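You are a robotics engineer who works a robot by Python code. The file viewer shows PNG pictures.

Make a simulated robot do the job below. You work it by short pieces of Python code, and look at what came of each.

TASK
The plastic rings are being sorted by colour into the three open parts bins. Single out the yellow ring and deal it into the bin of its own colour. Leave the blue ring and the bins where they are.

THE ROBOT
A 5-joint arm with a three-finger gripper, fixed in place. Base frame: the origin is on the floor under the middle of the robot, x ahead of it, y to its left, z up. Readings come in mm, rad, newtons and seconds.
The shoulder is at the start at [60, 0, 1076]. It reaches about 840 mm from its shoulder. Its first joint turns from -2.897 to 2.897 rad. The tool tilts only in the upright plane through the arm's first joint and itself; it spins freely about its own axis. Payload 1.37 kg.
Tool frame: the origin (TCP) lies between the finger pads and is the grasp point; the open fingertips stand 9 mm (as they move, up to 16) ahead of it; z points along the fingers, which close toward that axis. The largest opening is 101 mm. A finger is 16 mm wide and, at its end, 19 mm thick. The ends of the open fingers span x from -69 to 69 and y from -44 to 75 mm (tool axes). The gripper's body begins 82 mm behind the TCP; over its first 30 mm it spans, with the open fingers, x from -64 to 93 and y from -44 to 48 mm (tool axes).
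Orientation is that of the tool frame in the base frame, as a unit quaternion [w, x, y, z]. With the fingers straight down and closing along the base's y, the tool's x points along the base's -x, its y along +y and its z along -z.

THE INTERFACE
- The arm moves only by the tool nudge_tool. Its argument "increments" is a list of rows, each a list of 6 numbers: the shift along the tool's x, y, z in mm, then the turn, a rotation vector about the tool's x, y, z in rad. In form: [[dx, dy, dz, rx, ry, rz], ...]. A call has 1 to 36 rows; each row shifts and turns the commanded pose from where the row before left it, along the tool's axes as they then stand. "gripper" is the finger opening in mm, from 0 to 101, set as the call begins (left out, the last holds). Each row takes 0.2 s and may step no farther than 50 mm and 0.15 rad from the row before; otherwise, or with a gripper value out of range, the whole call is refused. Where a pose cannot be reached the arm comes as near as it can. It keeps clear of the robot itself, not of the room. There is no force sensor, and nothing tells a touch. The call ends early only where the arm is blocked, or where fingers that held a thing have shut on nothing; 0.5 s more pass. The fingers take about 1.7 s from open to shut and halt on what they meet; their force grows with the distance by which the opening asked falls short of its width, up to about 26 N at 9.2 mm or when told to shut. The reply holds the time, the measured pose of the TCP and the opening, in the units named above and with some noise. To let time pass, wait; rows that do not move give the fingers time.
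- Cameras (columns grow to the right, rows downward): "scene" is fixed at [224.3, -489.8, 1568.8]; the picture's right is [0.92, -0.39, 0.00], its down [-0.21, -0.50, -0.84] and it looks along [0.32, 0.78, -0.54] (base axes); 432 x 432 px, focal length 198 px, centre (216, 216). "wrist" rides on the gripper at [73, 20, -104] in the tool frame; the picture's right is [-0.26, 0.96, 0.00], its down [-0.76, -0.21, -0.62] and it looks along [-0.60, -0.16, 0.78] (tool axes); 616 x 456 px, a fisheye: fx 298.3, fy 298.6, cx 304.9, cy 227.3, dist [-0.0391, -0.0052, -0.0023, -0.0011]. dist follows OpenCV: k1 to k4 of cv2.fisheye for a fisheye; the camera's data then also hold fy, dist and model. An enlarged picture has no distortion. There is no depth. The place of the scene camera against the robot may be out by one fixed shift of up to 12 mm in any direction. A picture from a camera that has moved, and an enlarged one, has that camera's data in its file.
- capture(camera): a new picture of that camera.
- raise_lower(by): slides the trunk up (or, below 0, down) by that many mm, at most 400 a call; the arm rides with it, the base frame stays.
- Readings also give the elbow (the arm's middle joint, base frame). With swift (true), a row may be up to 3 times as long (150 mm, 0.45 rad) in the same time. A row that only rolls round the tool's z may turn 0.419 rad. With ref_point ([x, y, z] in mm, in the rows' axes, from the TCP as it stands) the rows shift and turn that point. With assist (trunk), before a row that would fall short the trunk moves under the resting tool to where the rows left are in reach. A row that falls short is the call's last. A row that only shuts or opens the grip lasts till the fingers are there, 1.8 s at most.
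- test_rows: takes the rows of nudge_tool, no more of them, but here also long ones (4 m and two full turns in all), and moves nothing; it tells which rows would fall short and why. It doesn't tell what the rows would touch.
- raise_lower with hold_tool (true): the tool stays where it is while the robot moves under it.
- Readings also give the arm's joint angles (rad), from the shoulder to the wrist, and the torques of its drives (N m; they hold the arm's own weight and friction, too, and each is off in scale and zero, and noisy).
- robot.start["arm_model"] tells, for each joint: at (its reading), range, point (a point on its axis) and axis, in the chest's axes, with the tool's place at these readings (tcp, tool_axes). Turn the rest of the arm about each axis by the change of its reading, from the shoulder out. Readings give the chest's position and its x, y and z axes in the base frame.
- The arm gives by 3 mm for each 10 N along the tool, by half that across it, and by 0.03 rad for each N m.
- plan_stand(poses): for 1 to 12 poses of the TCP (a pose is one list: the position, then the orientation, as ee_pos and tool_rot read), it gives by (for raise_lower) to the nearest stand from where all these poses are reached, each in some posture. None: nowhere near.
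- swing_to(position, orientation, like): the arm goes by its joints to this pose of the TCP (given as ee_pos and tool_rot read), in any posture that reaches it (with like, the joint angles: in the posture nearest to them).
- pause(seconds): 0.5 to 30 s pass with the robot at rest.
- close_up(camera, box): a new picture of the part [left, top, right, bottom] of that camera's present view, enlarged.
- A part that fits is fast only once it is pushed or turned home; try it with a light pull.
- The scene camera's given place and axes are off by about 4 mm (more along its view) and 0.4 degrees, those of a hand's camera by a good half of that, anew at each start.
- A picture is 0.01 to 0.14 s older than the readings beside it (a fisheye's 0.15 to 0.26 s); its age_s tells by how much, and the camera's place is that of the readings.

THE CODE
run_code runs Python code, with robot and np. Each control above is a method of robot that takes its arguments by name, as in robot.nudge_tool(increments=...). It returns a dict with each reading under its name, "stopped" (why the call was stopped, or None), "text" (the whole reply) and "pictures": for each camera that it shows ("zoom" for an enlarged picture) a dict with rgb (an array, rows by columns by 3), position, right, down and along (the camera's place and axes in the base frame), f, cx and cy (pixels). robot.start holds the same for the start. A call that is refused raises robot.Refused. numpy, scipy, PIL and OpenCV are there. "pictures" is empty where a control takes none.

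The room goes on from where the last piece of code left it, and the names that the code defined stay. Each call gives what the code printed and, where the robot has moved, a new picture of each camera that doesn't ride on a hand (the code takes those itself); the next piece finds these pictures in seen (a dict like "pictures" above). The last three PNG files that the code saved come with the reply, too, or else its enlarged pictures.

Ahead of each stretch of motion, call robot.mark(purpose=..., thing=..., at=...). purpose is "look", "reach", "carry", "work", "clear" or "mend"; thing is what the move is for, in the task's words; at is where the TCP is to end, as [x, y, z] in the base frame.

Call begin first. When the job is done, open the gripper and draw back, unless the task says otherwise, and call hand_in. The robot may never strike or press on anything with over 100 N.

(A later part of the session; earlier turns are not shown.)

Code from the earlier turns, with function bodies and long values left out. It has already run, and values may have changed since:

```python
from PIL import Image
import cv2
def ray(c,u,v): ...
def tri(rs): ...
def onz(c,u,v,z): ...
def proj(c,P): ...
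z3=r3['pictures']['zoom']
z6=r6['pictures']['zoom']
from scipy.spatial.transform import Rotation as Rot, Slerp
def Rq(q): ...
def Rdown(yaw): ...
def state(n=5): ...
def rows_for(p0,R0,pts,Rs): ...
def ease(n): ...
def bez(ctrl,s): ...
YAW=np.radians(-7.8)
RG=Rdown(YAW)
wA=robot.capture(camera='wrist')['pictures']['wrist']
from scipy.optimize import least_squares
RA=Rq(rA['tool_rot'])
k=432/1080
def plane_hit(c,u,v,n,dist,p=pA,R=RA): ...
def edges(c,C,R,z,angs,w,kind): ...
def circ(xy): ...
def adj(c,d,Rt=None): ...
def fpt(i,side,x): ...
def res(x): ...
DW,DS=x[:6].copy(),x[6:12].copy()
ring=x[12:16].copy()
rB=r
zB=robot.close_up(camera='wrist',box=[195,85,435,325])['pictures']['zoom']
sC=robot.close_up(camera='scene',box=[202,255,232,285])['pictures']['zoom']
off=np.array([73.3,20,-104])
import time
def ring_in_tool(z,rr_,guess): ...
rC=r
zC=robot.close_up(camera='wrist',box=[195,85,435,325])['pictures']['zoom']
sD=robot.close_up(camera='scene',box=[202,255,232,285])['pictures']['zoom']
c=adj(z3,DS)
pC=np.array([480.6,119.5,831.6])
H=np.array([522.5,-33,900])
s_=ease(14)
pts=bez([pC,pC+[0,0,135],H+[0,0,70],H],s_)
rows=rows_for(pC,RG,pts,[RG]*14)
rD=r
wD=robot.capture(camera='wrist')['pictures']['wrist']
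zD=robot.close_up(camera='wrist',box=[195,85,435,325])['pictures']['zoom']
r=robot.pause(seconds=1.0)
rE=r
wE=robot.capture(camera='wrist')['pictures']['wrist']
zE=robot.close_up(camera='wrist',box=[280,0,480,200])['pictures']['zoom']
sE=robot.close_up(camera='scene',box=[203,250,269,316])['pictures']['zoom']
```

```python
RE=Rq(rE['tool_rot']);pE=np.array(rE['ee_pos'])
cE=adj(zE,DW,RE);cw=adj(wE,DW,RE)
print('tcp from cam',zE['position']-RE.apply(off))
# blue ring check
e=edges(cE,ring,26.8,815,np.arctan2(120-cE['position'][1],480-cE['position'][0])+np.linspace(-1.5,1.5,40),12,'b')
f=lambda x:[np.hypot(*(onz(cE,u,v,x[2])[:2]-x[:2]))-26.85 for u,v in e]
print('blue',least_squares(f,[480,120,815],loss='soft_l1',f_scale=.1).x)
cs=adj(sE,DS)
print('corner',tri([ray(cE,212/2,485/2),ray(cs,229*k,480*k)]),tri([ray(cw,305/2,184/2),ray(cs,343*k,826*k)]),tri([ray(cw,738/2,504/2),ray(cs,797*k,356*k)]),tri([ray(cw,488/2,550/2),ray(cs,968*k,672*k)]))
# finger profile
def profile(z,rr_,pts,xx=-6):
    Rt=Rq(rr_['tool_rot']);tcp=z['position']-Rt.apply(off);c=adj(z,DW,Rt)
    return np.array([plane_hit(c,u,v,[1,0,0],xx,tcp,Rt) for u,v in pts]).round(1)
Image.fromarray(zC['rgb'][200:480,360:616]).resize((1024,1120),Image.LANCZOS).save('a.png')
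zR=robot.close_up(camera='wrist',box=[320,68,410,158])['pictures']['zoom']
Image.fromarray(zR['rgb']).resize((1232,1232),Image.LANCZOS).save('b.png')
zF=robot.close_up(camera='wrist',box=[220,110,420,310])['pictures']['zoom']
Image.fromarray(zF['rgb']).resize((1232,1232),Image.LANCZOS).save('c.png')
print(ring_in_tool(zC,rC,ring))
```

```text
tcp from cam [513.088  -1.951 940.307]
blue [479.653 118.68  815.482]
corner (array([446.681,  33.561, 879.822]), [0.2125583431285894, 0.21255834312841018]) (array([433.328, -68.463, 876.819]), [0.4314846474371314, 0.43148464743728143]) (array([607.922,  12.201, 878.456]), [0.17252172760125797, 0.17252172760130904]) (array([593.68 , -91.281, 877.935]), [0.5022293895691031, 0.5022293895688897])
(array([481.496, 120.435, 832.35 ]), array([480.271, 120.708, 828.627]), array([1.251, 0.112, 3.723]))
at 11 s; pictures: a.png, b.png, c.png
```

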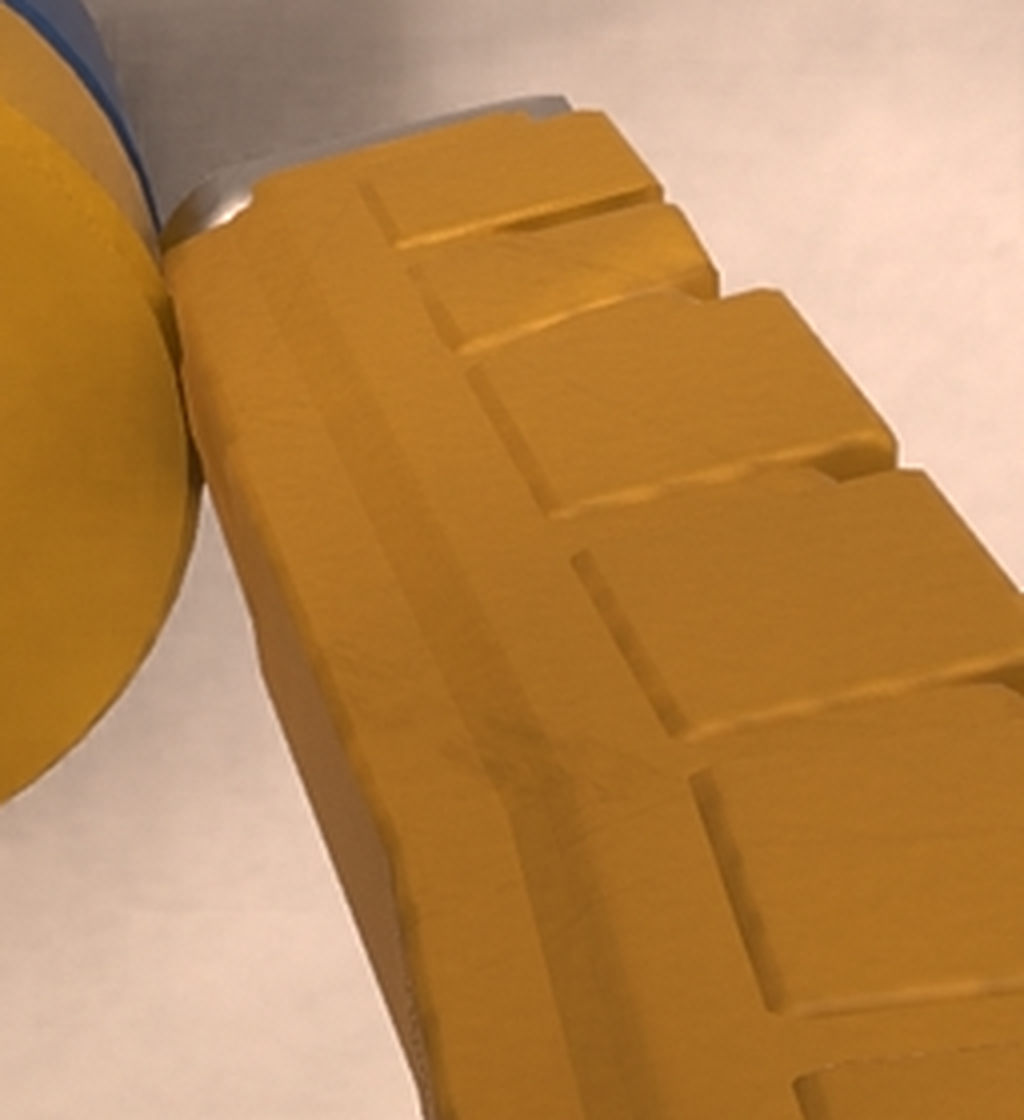

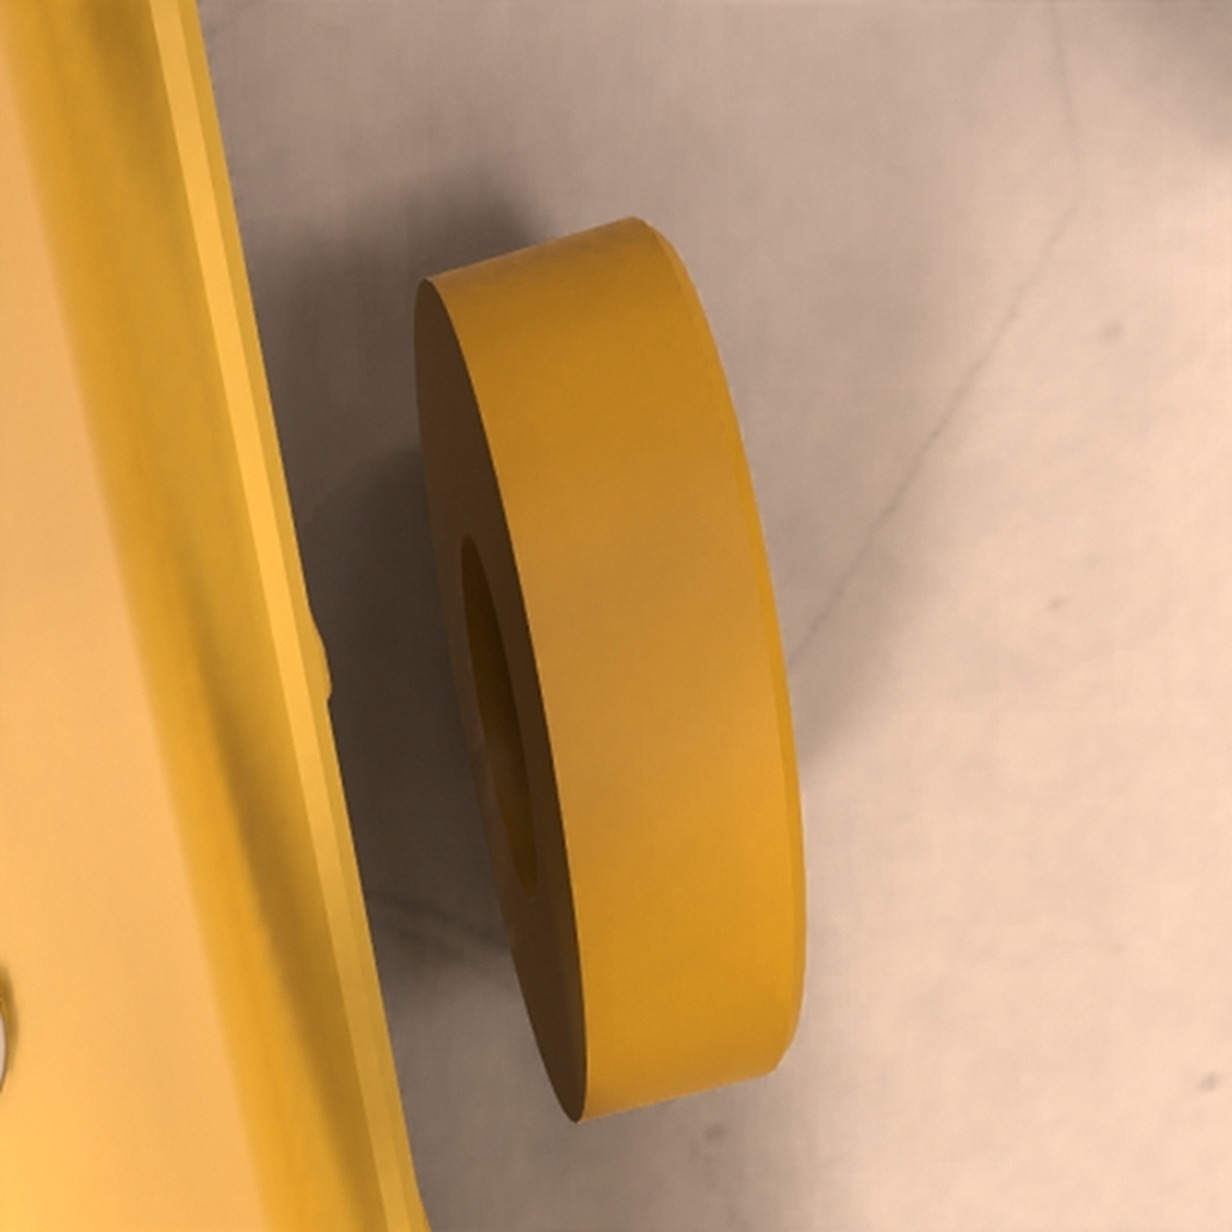

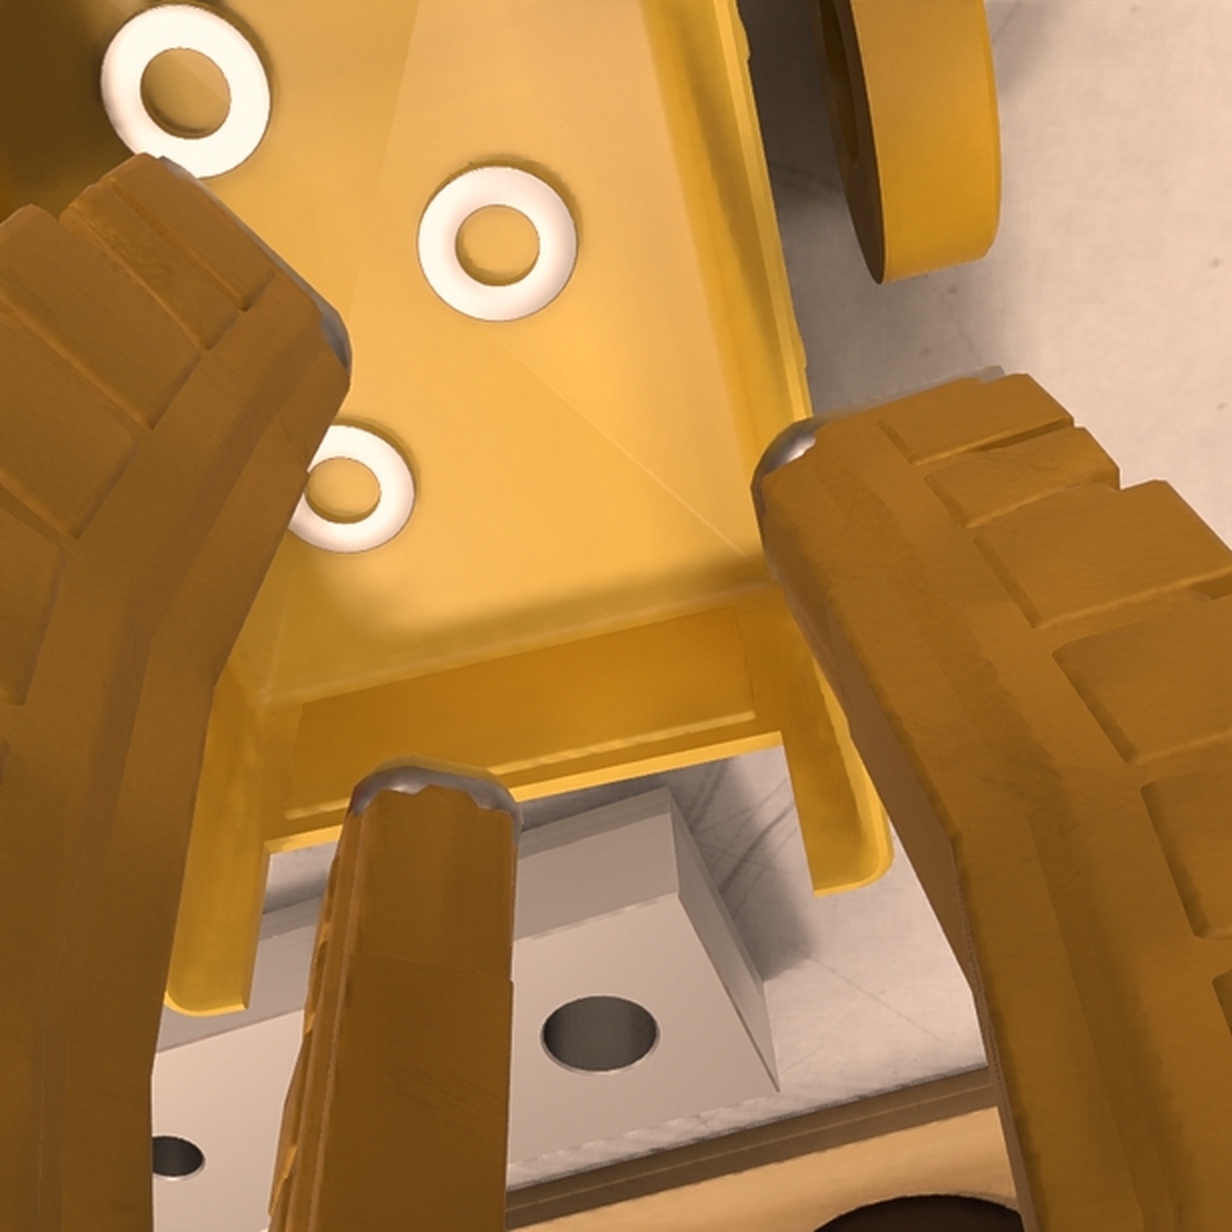

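```python
cR=adj(zR,DW,RE);ZT=802.0;RR=26.85
face=np.array([(428,279),(415,330),(420,450),(447,640),(490,850),(540,1050),(578,1122),(589,1050),(573,880),(535,650),(488,430),(455,320)])/2
other=np.array([(635,217),(680,275),(728,450),(765,650),(790,880),(790,1020),(773,1071)])/2
def circle(x,dv):
    u=np.array([np.cos(x[2]),np.sin(x[2]),0]);v=np.array([-u[1],u[0],0]);a=np.linspace(0,2*np.pi,3000)
    return np.array([x[0],x[1],x[4]])+dv*v+RR*(np.cos(a)[:,None]*u+np.sin(a)[:,None]*[0,0,1])
def f(x):
    o=[]
    for pts,dv in((face,0),(other,x[3])):
        q=proj(cR,circle(x,dv));o+=[np.min(np.linalg.norm(q-p,axis=1)) for p in pts]
    return o+[(x[4]-ZT-RR)*1]
fit=least_squares(f,[520,38,-.13,13,829],diff_step=1e-5,x_scale=[1,1,.02,1,1]);print(fit.x,np.degrees(fit.x[2]),np.round(fit.fun,1))
U=np.array([np.cos(YAW),np.sin(YAW),0]);V=np.array([-U[1],U[0],0]);O=np.array([fit.x[0],fit.x[1],0])
def uv(p): return np.array([(p-O)@U,(p-O)@V,p[2]]).round(1)
print('wall outer rim',[uv(onz(cR,u/2,v/2,878)) for u,v in((172,0),(283,600),(405,1200))])
print('wall silhouette',[uv(onz(cR,u/2,v/2,877)) for u,v in((196,0),(308,600),(422,1200),(331,690))])
print('blue',uv(np.array([480,119.5,815])),'tcp',uv(pE))
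for p in([446.7,33.6,879],[433.3,-68.5,877],[607.9,12.2,878],[593.7,-91.3,878]):print(uv(np.array(p)))
cF=adj(zF,DW,RE)
print('washers',[uv(onz(cF,u/2,v/2,807)) for u,v in((186,92),(498,245),(344,488))])
c6=adj(z6,DS)
print('pegs',[uv(onz(c6,u/2,v/2,802)) for u,v in((555,282),(594,328),(632,383))],'table edge',[uv(onz(c6,u/2,v/2,802)) for u,v in((80,271),(305,860))])
print('47 inner',profile(zC,rC,[(360+u/4,200+v/4) for u,v in((162,250),(182,370),(205,490),(255,630),(265,680),(420,1080))]))
print('47 side',profile(zC,rC,[(360+u/4,200+v/4) for u,v in((250,162),(565,97),(605,112),(680,205),(780,292),(920,470),(400,243),(460,352),(558,515),(685,738),(778,1010))],7.5))
print('40 inner',profile(zF,rE,[(u/2,v/2) for u,v in((752,490),(762,560),(800,635),(845,715),(850,735),(972,992),(1003,1230))]))
print('40 side',profile(zF,rE,[(u/2,v/2) for u,v in((815,415),(1000,367),(1030,376),(1085,430),(1165,482),(918,462),(970,527),(1038,627),(1130,763),(1200,938))],7.5))
print('70 inner',profile(zB,rB,[(u/2,v/2) for u,v in((923,500),(928,550),(940,620),(955,700),(958,730),(995,900),(1008,1120),(1005,1230))]))
```

```text
[519.285  40.536  -0.135  12.862 829.706] -7.739502335098052 [0.4 0.4 1.6 0.9 0.8 0.1 0.3 0.7 0.3 0.3 0.5 0.8 0.  1.8 0.6 1.1 0.7 0.6
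 0.4 0.9]
wall outer rim [array([-51.8, -15. , 878. ]), array([-25. , -14.9, 878. ]), array([  8.9, -14.3, 878. ])]
wall silhouette [array([-51.4, -13.9, 877. ]), array([-24.4, -13.7, 877. ]), array([  9.6, -13.3, 877. ]), array([-19.7, -13.3, 877. ])]
blue [-49.6  72.9 815. ] tcp [ -0.3 -43.  939.5]
[-71.  -16.7 879. ]
[ -70.4 -119.7  877. ]
[ 91.6 -16.  878. ]
[  91.6 -120.5  878. ]
washers [array([-13.7, -86.7, 807. ]), array([ 19.3, -50.3, 807. ]), array([ 52.5, -86. , 807. ])]
pegs [array([137.9, 131. , 802. ]), array([147.3,  81.4, 802. ]), array([152.,  28., 802.])] table edge [array([-202.9,  234.4,  802. ]), array([-141.7, -212. ,  802. ])]
47 inner [[ -6.   28.1  29.6]
 [ -6.   27.2  16.7]
 [ -6.   26.6   5.4]
 [ -6.   27.   -6.5]
 [ -6.   26.8 -10.2]
 [ -6.   28.1 -35.4]]
47 side [[  7.5  32.   12.9]
 [  7.5  46.9  11.8]
 [  7.5  48.2   9.5]
 [  7.5  48.8  -0.1]
 [  7.5  50.3  -8.6]
 [  7.5  50.9 -22.2]
 [  7.5  37.    2.2]
 [  7.5  37.3  -7.6]
 [  7.5  38.1 -20.2]
 [  7.5  38.8 -34.1]
 [  7.5  37.7 -47. ]]
40 inner [[ -6.   21.1  25.3]
 [ -6.   20.6  13.8]
 [ -6.   22.2   2.3]
 [ -6.   24.   -8.6]
 [ -6.   24.  -11. ]
 [ -6.   27.1 -36.6]
 [ -6.   25.2 -52.8]]
40 side [[  7.5  26.9  11.7]
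 [  7.5  41.2  12.2]
 [  7.5  42.9   9.8]
 [  7.5  44.4   0.5]
 [  7.5  47.3  -8.1]
 [  7.5  32.8   1.5]
 [  7.5  34.5  -8.2]
 [  7.5  35.9 -20.6]
 [  7.5  37.5 -34.2]
 [  7.5  37.  -47.4]]
70 inner [[ -6.   41.8  28.6]
 [ -6.   40.1  18.2]
 [ -6.   38.3   5.1]
 [ -6.   36.7  -7.7]
 [ -6.   35.9 -12. ]
 [ -6.   33.7 -32.7]
 [ -6.   29.5 -51.9]
 [ -6.   27.3 -59.5]]
at 11 s; pictures: none, as the robot has not moved
```

```python
def W(u,v,z): return O+u*U+v*V+np.array([0,0,z])
pE2=np.array([513.2,-1.9,939.8])
T1=W(-28.6,23,868.7);print(T1)
robot.mark(purpose='mend',thing='yellow ring',at=[float(a) for a in W(-28.6,47,868.7)])
s_=np.r_[ease(10)[:-1]*0.985,0.985,1.0]
pts=bez([pE2,W(-22,8,935),W(-28.6,23,925),W(-28.6,23,905),T1],s_)
print([uv(p) for p in pts])
rows=rows_for(pE2,RG,pts,[RG]*len(pts))+[[0]*6]
r=robot.nudge_tool(increments=rows);print(r['text']);rF=r
zG=robot.close_up(camera='wrist',box=[195,110,415,330])['pictures']['zoom']
Image.fromarray(zG['rgb']).resize((1232,1232),Image.LANCZOS).save('a.png')
sG=robot.close_up(camera='scene',box=[205,252,245,292])['pictures']['zoom']
Image.fromarray(sG['rgb']).resize((1080,1080),Image.LANCZOS).save('b.png')
```

```text
[494.071  67.204 868.7  ]
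[array([ -1.4, -40.2, 939.5]), array([ -4.7, -32.5, 938.7]), array([ -9.8, -20.5, 936.9]), array([-16.2,  -5.7, 933.2]), array([-22.8,   9.6, 925.6]), array([-27.1,  19.6, 911.2]), array([-28.4,  22.4, 895. ]), array([-28.6,  22.9, 881.9]), array([-28.6,  23. , 873.4]), array([-28.6,  23. , 870.5]), array([-28.6,  23. , 868.7])]
clock: 13.2
ee_pos: [493.7, 68.1, 869.5]
tool_rot: [-0.001, 0.068, 0.998, -0.001]
opening: 39.7
joint angles: [-0.155, 0.756, 0.0, 1.761, 0.0, 0.625, 0.291]
joint torques: [0.37, -15.6, -0.13, -4.19, -0.02, -0.13, -0.13]
elbow: [311.7, 38.3, 1296.8]
joints allow a turn about the tool's z of: [2.618, -3.142]
trunk travel left (down, up): [-475.0, 115.0]
chest position: [-0.8, 1.4, 1076.1]
chest axes: [[1.0, 0.0, -0.0001], [0.0, 1.0, -0.0009], [0.0001, 0.0009, 1.0]]
at 13 s; pictures: scene, a.png, b.png
```

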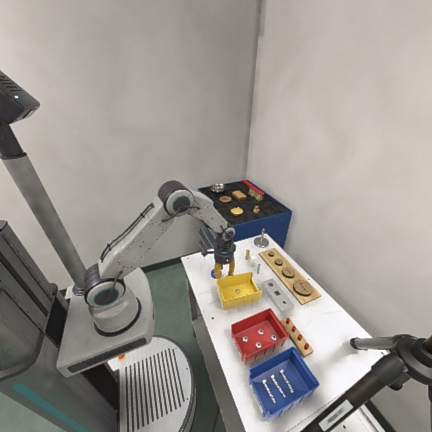

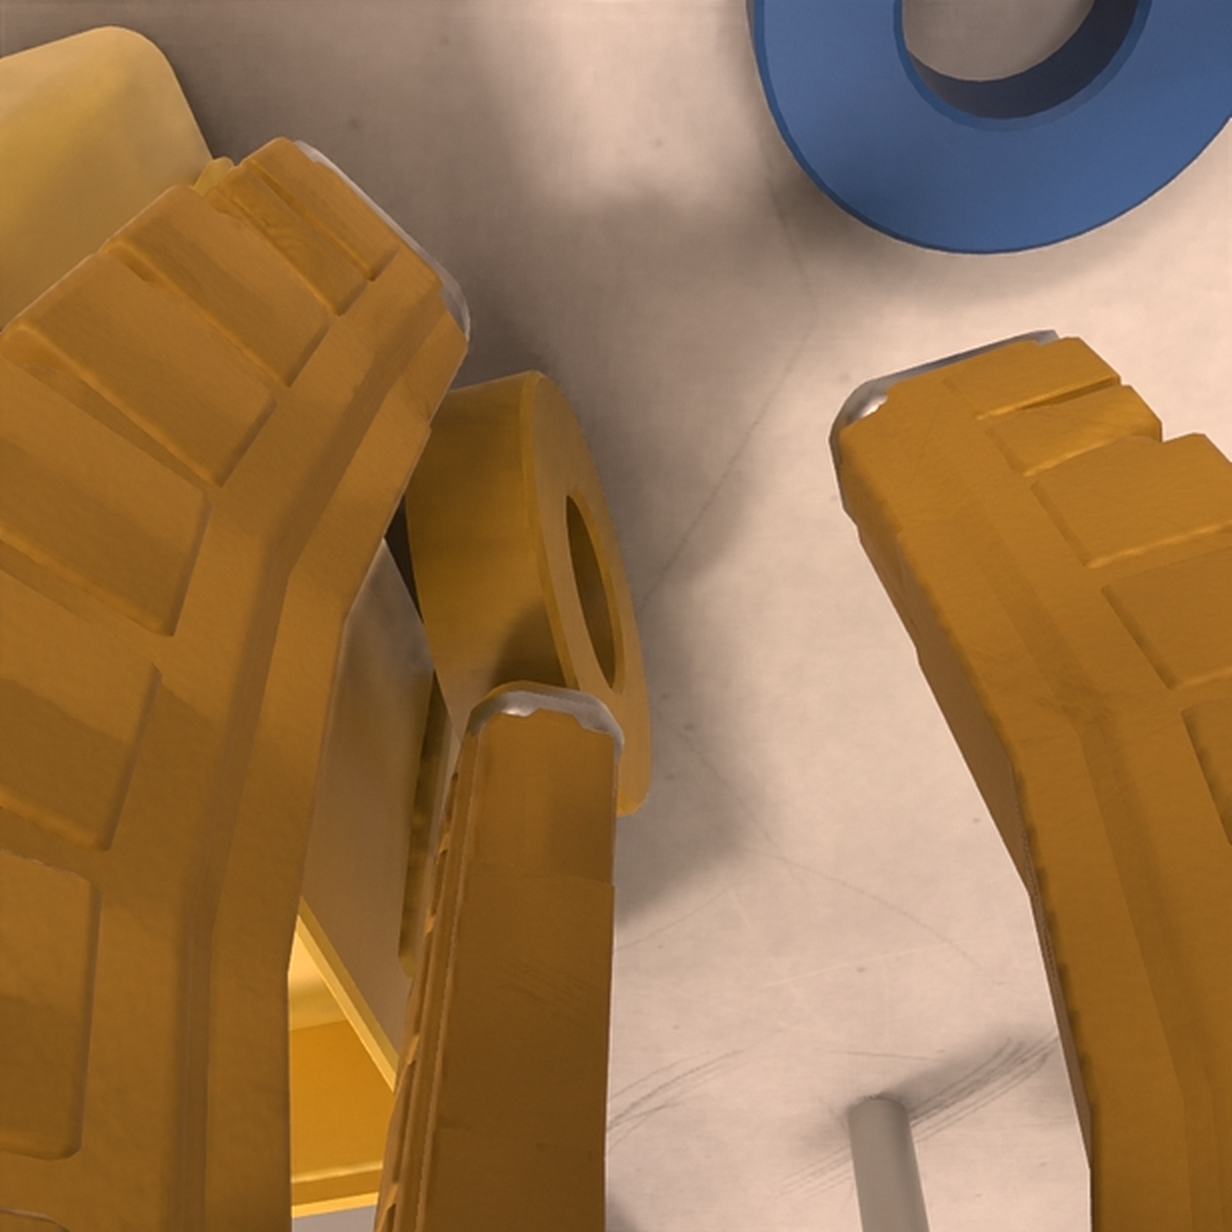

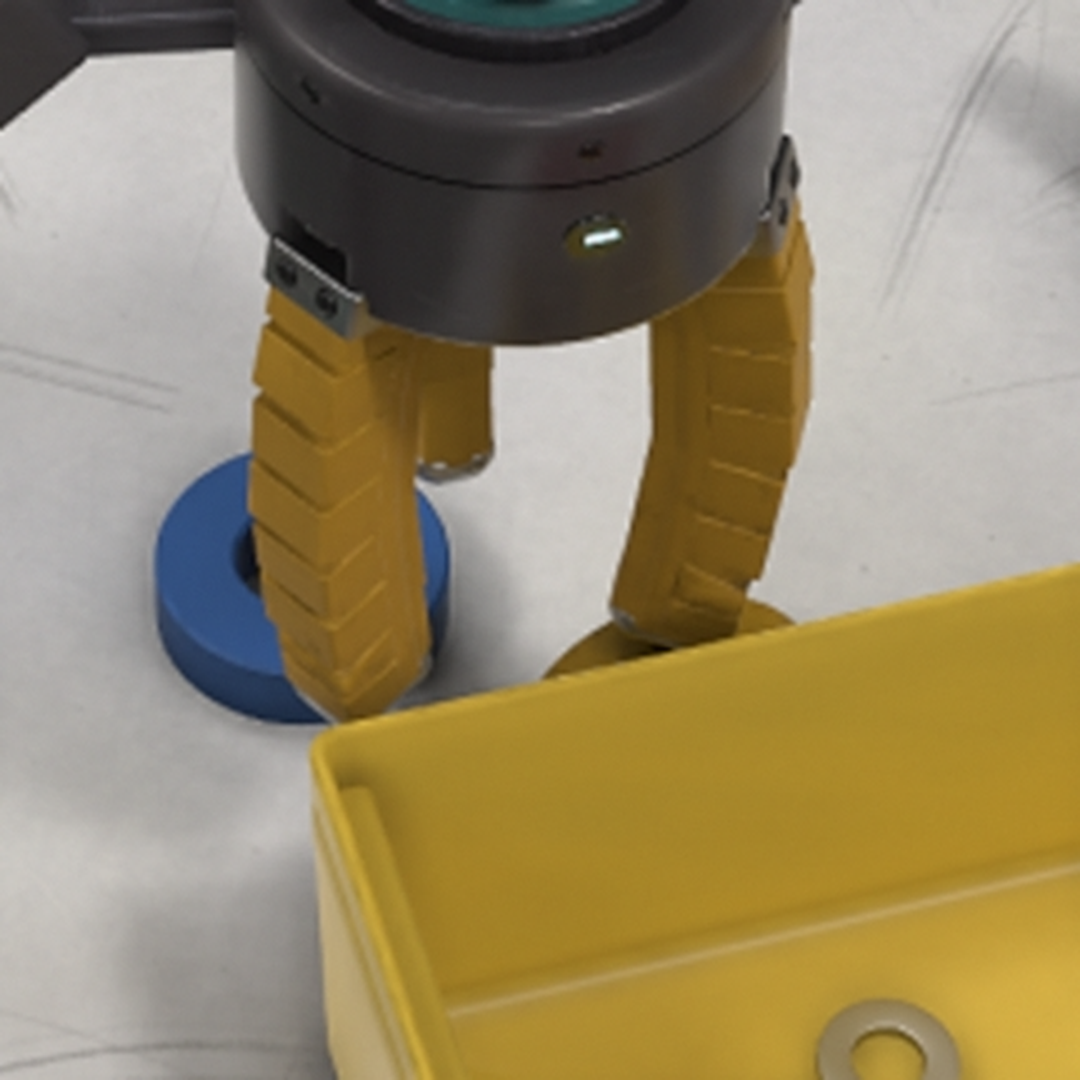

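```python
RF=Rq(rF['tool_rot']);cG=adj(zG,DW,RF);tcp=zG['position']-RF.apply(off)
face=np.array([(405,490),(418,600),(437,680)])/2
other=np.array([(527,371),(521,440),(535,550),(562,680),(632,815)])/2
outer=np.array([(570,410),(610,520),(640,660),(650,770)])/2
def circle2(x,dv,R):
    u=np.array([np.cos(x[2]),np.sin(x[2]),0]);v=np.array([-u[1],u[0],0]);a=np.linspace(0,2*np.pi,6000)
    return np.array([x[0],x[1],x[3]])+dv*v+R*(np.cos(a)[:,None]*u+np.sin(a)[:,None]*[0,0,1])
def f(x):
    o=[]
    for pts,dv,R in((face,0,RR),(other,12.9,RR),(outer,13.9,RR-1)):
        q=proj(cG,circle2(x,dv,R));o+=[np.min(np.linalg.norm(q-p,axis=1)) for p in pts]
    return o
ft=least_squares(f,[519.3,40.5,-.135,829.7],diff_step=1e-5,x_scale=[1,1,.02,1]);print(ft.x,np.round(ft.fun,1),tcp,'top below tcp',tcp[2]-ft.x[3]-RR)
```

```text
[518.709  42.724  -0.142 830.126] [0.3 0.2 0.2 0.9 0.4 0.8 0.7 0.2 1.1 0.3 0.1 0.6] [495.088  69.549 869.807] top below tcp 12.831200353614825
at 13 s; pictures: none, as the robot has not moved
```

```python
rows=[[0,2,0.5,0,0,0],[0,4,0,0,0,0],[0,5,0,0,0,0],[0,5,0,0,0,0],[0,4,0,0,0,0],[0,3,0,0,0,0],[0,1,0,0,0,0]]
r=robot.nudge_tool(increments=rows);print(r['text']);rG=r
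time.sleep(1.0)
wH=robot.capture(camera='wrist')['pictures']['wrist']
Image.fromarray(wH['rgb']).resize((1232,912),Image.LANCZOS).save('a.png')
sH=robot.close_up(camera='scene',box=[205,252,245,292])['pictures']['zoom']
Image.fromarray(sH['rgb']).resize((1080,1080),Image.LANCZOS).save('b.png')
```

```text
clock: 15.1
ee_pos: [497.1, 93.9, 869.6]
tool_rot: [-0.001, 0.068, 0.998, -0.001]
opening: 39.7
joint angles: [-0.208, 0.771, 0.0, 1.726, 0.0, 0.646, 0.342]
joint torques: [0.15, -16.36, -0.01, -4.77, -0.02, -0.06, -0.06]
elbow: [314.2, 55.8, 1294.4]
joints allow a turn about the tool's z of: [2.618, -3.316]
trunk travel left (down, up): [-475.0, 115.0]
chest position: [-0.1, 0.3, 1076.3]
chest axes: [[1.0, 0.0, -0.0002], [0.0, 1.0, -0.001], [0.0002, 0.001, 1.0]]
at 15 s; pictures: scene, a.png, b.png
```

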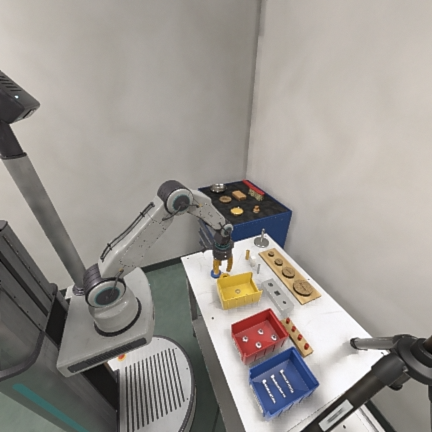

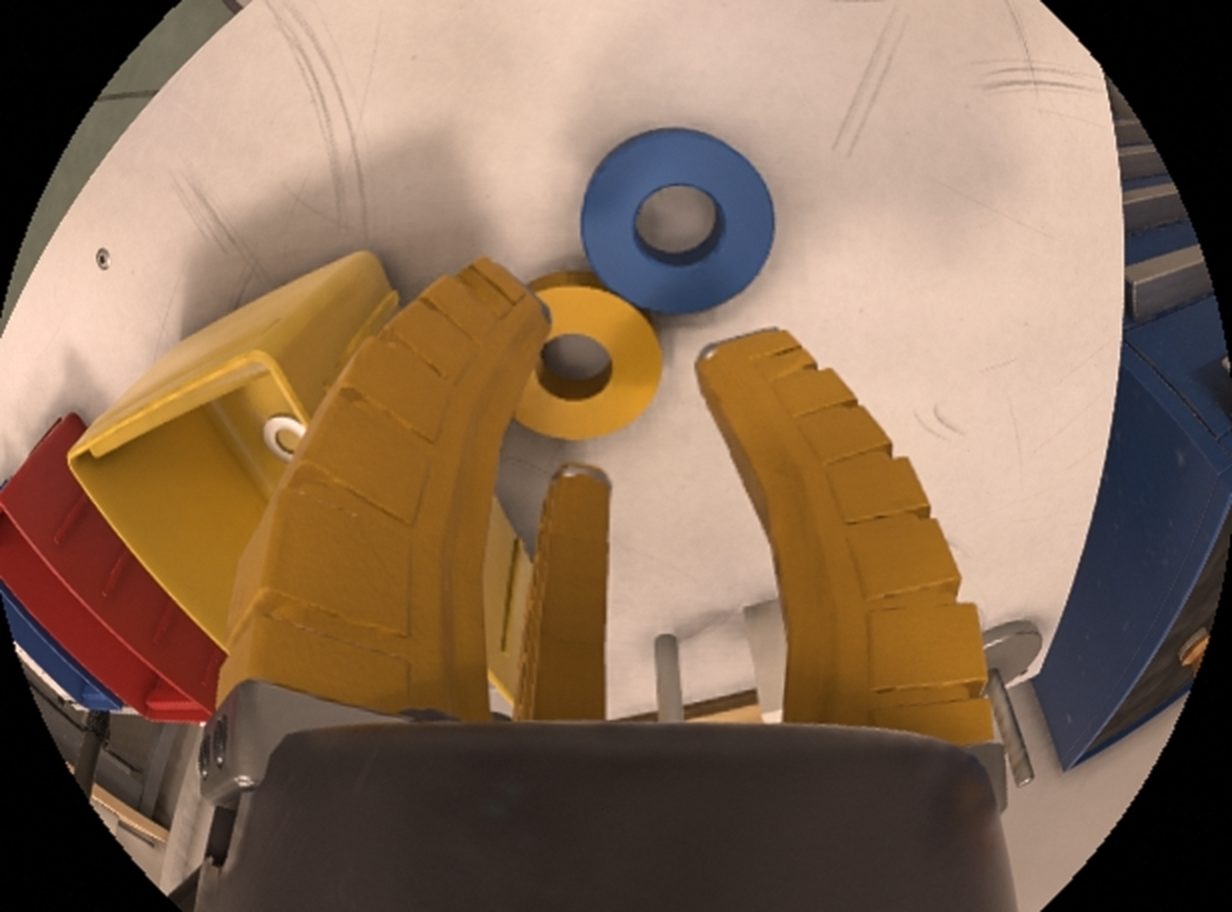

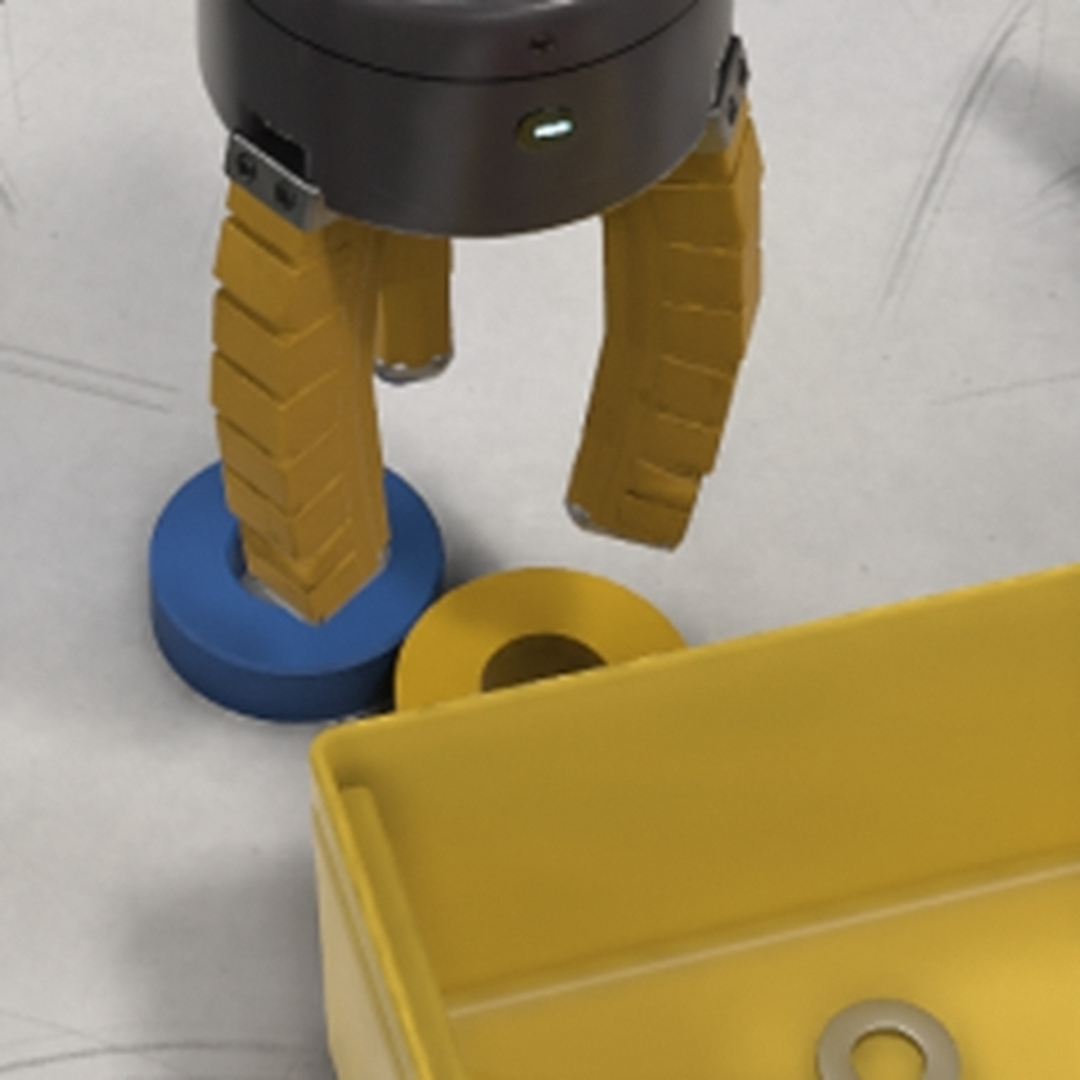

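```python
zH=robot.close_up(camera='wrist',box=[225,50,405,230])['pictures']['zoom']
RH=Rq(rG['tool_rot']);cH=adj(zH,DW,RH);tcpH=zH['position']-RH.apply(off);cwH=adj(wH,DW,RH)
im=cv2.resize(zH['rgb'],(1232,1232),interpolation=cv2.INTER_CUBIC)
def fitflat(c,g,angs,kind,w=10):
    for _ in range(2):
        e=edges(c,g,RR,g[2],angs,w,kind)
        f=lambda x:[np.hypot(*(onz(c,u,v,x[2])[:2]-x[:2]))-RR for u,v in e]
        q=least_squares(f,g,loss='soft_l1',f_scale=.05);g=q.x
    return g,np.median(np.abs(q.fun)),e
Y,m,e=fitflat(cH,onz(cwH,576/2,366/2,816),np.radians(np.linspace(-60,80,50)),'y');print(Y,m,uv(Y))
for u,v in e: cv2.circle(im,(int(2*u),int(2*v)),2,(255,0,0),-1)
Bl,m,e=fitflat(cH,onz(cwH,679/2,225/2,815),np.radians(np.linspace(0,250,50)),'y');print(Bl,m,uv(Bl))
for u,v in e: cv2.circle(im,(int(2*u),int(2*v)),2,(255,0,0),-1)
d=uv(Bl)-uv(Y);print(np.hypot(*d[:2]),np.degrees(np.arctan2(d[1],d[0])),tcpH,W(-28.6,47,868.2))
Image.fromarray(im).save('a.png')
# finger 3 curl, loaded vs. free
n3=[0.5,-0.866,0]
print(np.array([(np.dot(t[:2],[-.866,-.5]),t[2]) for t in [plane_hit(adj(sD,DS),u*k,v*k,n3,7.5,np.array([481.2,120.5,832.2]),RG) for u,v in((763,663),(772,535),(780,462),(778,398),(775,320))]]))
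print(np.array([(np.dot(t[:2],[-.866,-.5]),t[2]) for t in [plane_hit(adj(sC,DS),u*k,v*k,n3,7.5,np.array([481.2,120.5,832.2]),RG) for u,v in((843,649),(830,537),(823,467),(810,393),(798,321))]]))
```

```text
[507.935  76.472 816.539] 0.01730632506349572 [-16.1  34.1 816.5]
[478.52  121.509 815.515] 0.02261052805088326 [-51.4  74.7 815.5]
53.8000929367227 131.00559283037606 [496.988  92.449 869.007] [497.328  90.982 868.2  ]
[[ 35.677   3.998]
 [ 36.344 -20.841]
 [ 37.095 -34.796]
 [ 36.558 -46.512]
 [ 35.839 -60.559]]
[[ 46.409  -1.918]
 [ 44.084 -22.693]
 [ 42.806 -35.479]
 [ 40.741 -48.594]
 [ 38.844 -61.196]]
at 15 s; pictures: a.png
```

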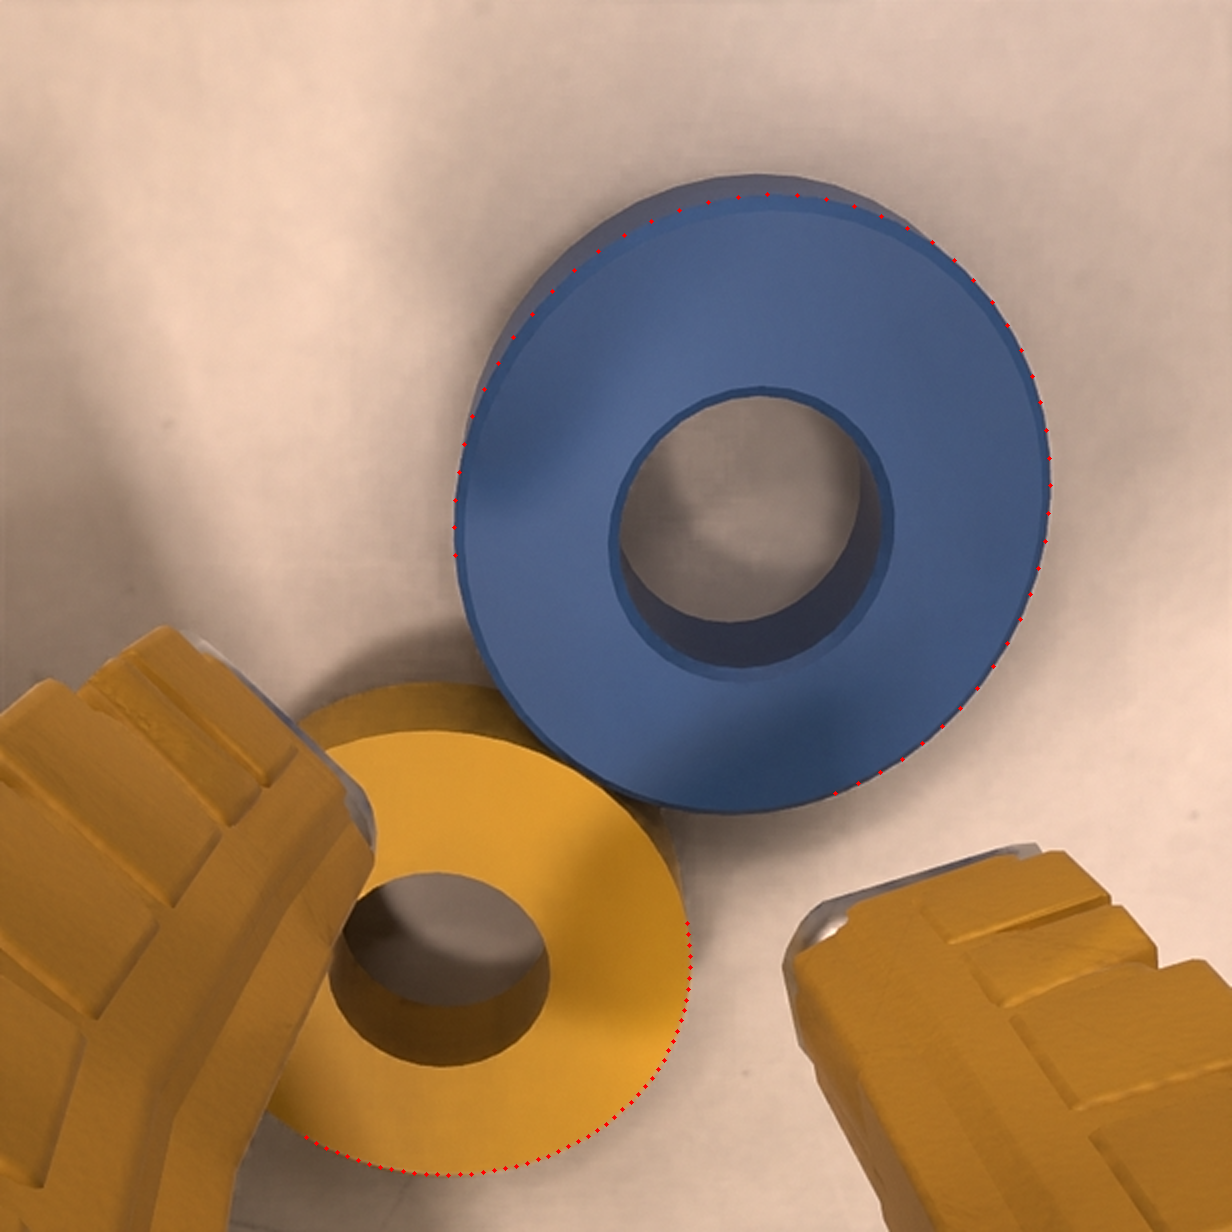

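```python
RG2=Rdown(YAW-np.radians(7.5))
G2=np.array([Y[0],Y[1],817.2])
robot.mark(purpose='mend',thing='yellow ring',at=[float(a) for a in G2])
s_=ease(8)
pts=bez([tcpH,G2+[0,0,48],G2+[0,0,35],G2],s_)
Rs=Slerp([0,1],Rot.concatenate([RG,RG2]))(np.minimum(1,s_/0.6))
rows=rows_for(tcpH,RG,pts,Rs)+[[0]*6]
r=robot.nudge_tool(increments=rows,gripper=64);print(r['text']);rI=r
def look(r,g):
    z=robot.close_up(camera='wrist',box=[195,85,435,325])['pictures']['zoom']
    Rt=Rq(r['tool_rot']);c=adj(z,DW,Rt);tcp=z['position']-Rt.apply(off)
    yaw=np.arctan2(*Rt.apply([-1,0,0])[[1,0]])
    x,m,e=fitflat(c,tcp+Rt.apply(g),yaw+np.radians(np.r_[np.linspace(-75,-55,10),np.linspace(-5,70,35),np.linspace(125,180,20)]),'y')
    t=Rt.inv().apply(x-tcp);print('ring in tool',t,m,'base',x,'tcp',tcp)
    im=cv2.resize(z['rgb'],(1232,1232),interpolation=cv2.INTER_CUBIC)
    for u,v in e: cv2.circle(im,(int(2*u),int(2*v)),2,(255,0,0),-1)
    Image.fromarray(im).save('a.png');return z,t
zI,tI=look(r,[0,0,.7])
sI=robot.close_up(camera='scene',box=[205,252,245,292])['pictures']['zoom']
Image.fromarray(sI['rgb']).resize((1080,1080),Image.LANCZOS).save('b.png')
```

```text
clock: 17.0
ee_pos: [507.2, 76.5, 817.1]
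tool_rot: [-0.003, 0.13, 0.991, -0.001]
opening: 62.9
joint angles: [-0.168, 0.904, 0.0, 1.684, 0.0, 0.56, 0.429]
joint torques: [0.39, -17.13, -0.05, -3.92, -0.04, -0.16, -0.1]
elbow: [341.1, 50.8, 1256.6]
joints allow a turn about the tool's z of: [2.443, -3.316]
trunk travel left (down, up): [-475.0, 115.0]
chest position: [-0.0, 0.2, 1076.3]
chest axes: [[1.0, 0.0, -0.0003], [0.0, 1.0, -0.0009], [0.0003, 0.0009, 1.0]]
ring in tool [ 0.477 -1.336  2.62 ] 0.022069210774553483 base [507.392  76.575 814.226] tcp [508.214  77.746 816.84 ]
at 17 s; pictures: scene, a.png, b.png
```

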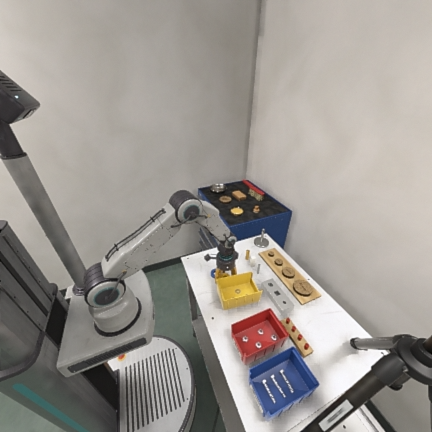

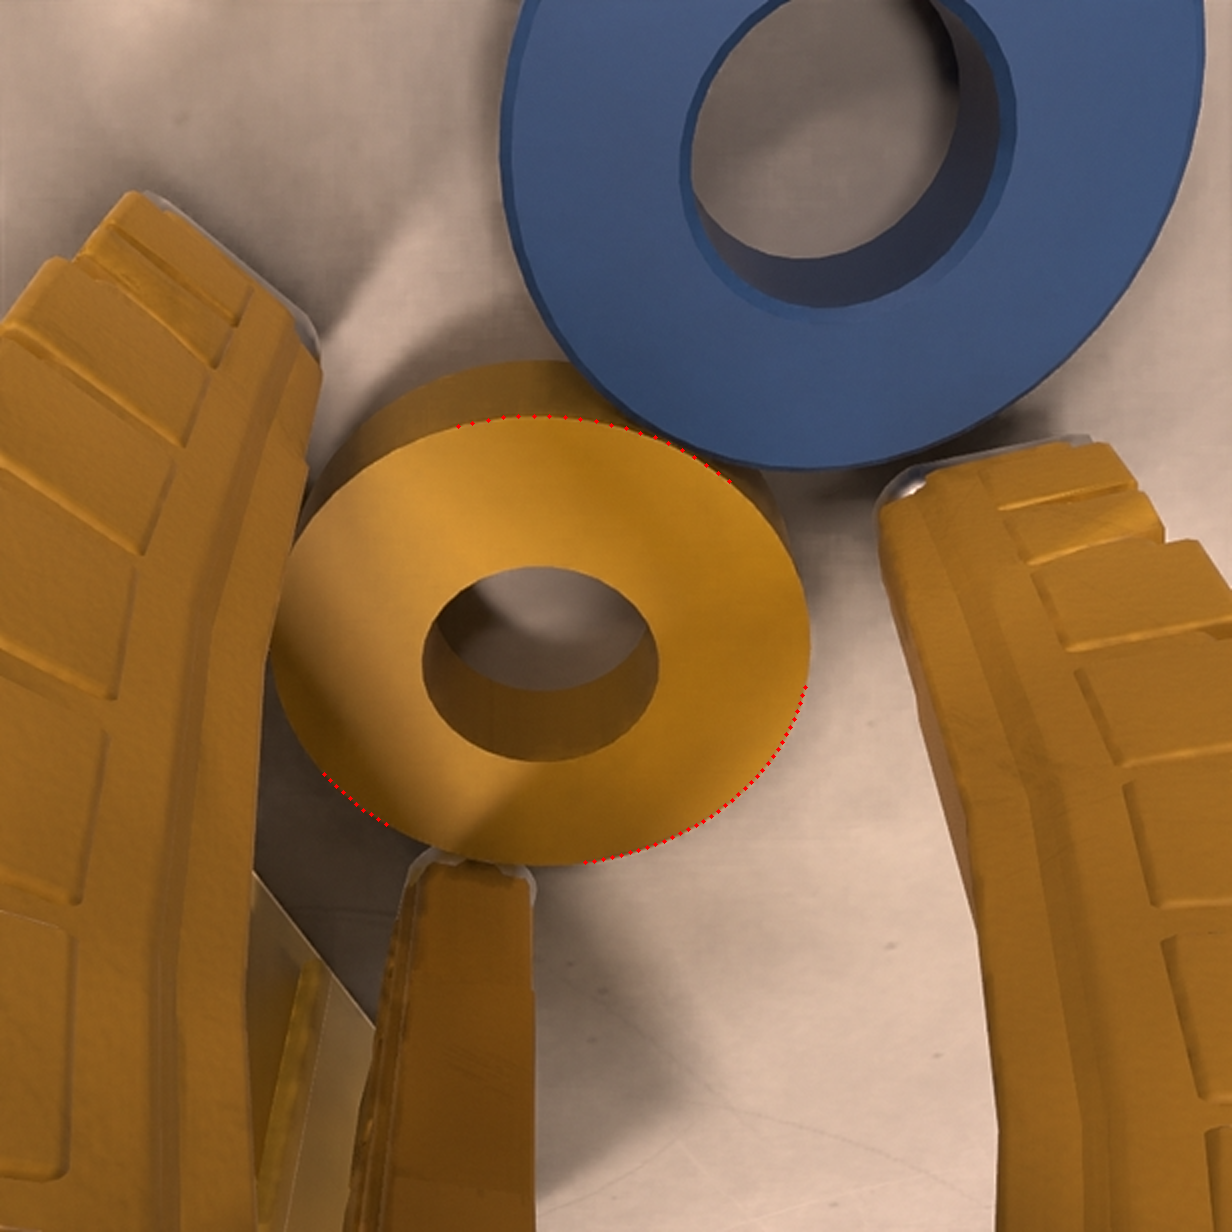

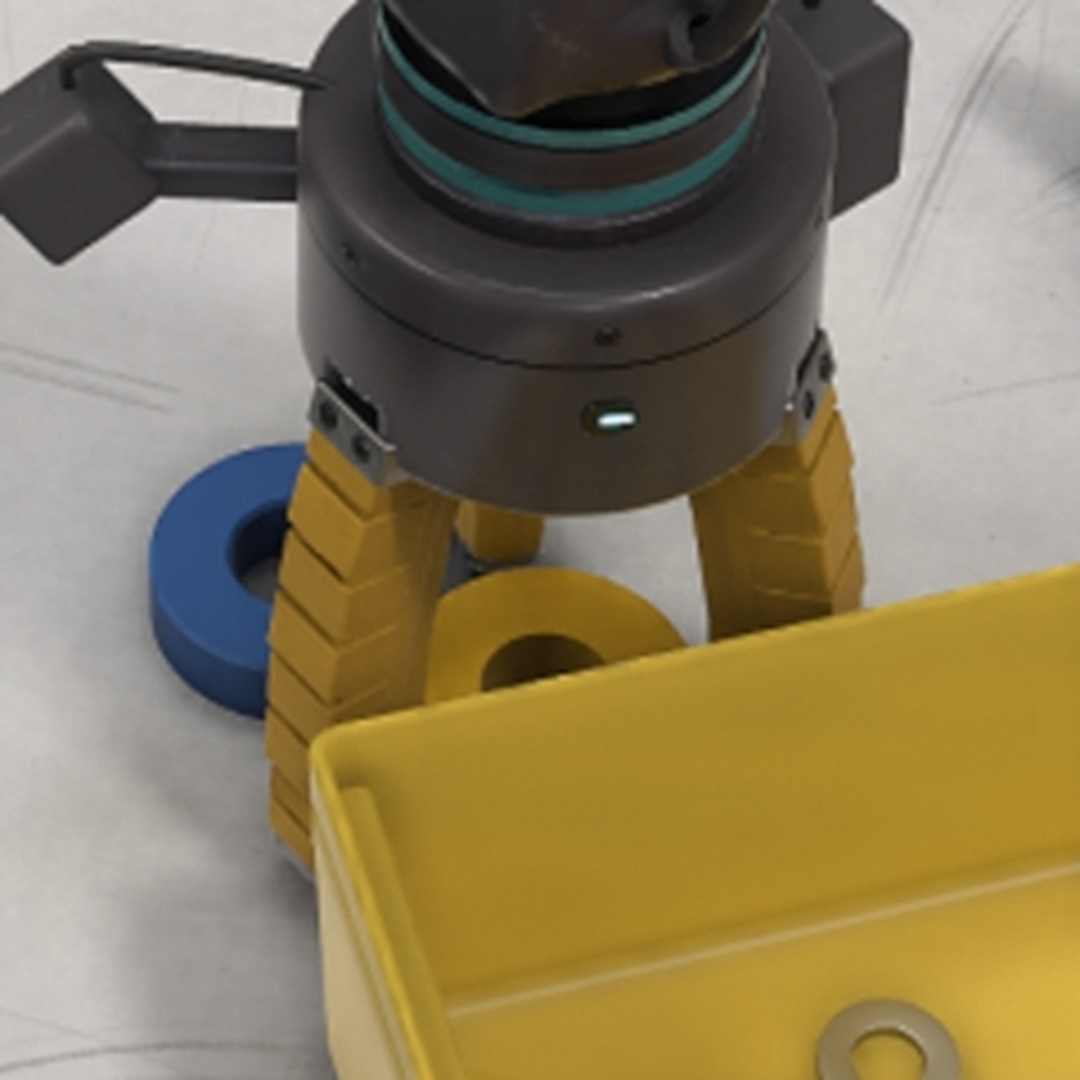

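```python
r=robot.nudge_tool(increments=[[0,-1.0,2.5,0,0,0],[0]*6]);print(r['text'])
zJ,tJ=look(r,[.5,-.3,.2])
Image.open('a.png').save('b.png')
r=robot.nudge_tool(increments=[[0]*6,[0]*6],gripper=46);print(r['text']);rK=r
zK,tK=look(r,tJ)
```

```text
clock: 17.7
ee_pos: [508.4, 75.0, 816.4]
tool_rot: [-0.001, 0.133, 0.991, -0.001]
opening: 62.9
joint angles: [-0.168, 0.904, 0.0, 1.688, 0.0, 0.552, 0.435]
joint torques: [0.38, -15.63, -0.08, -3.43, -0.04, -0.12, 0.06]
elbow: [341.1, 50.8, 1256.6]
joints allow a turn about the tool's z of: [2.443, -3.316]
trunk travel left (down, up): [-475.0, 115.0]
chest position: [-0.3, 0.3, 1076.3]
chest axes: [[1.0, 0.0001, 0.0], [-0.0001, 1.0, -0.001], [0.0, 0.001, 1.0]]
ring in tool [ 0.175 -0.516 -0.306] 0.023803317335666208 base [507.995  76.452 815.127] tcp [508.299  76.902 814.82 ]
clock: 18.9
ee_pos: [506.4, 77.0, 816.3]
tool_rot: [0.0, 0.13, 0.991, -0.002]
opening: 47.7
joint angles: [-0.168, 0.902, 0.0, 1.689, 0.0, 0.55, 0.431]
joint torques: [1.78, -14.46, -0.09, -2.96, -0.05, 0.26, -0.12]
elbow: [342.9, 46.1, 1257.1]
joints allow a turn about the tool's z of: [2.443, -3.316]
trunk travel left (down, up): [-475.0, 115.0]
chest position: [-0.3, 0.4, 1076.3]
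chest axes: [[1.0, 0.0, 0.0], [0.0, 1.0, -0.0011], [0.0, 0.0011, 1.0]]
ring in tool [1.211 0.759 0.587] 0.0246475202327332 base [506.833  77.302 814.728] tcp [507.807  76.259 815.318]
at 19 s; pictures: scene, b.png, a.png
```

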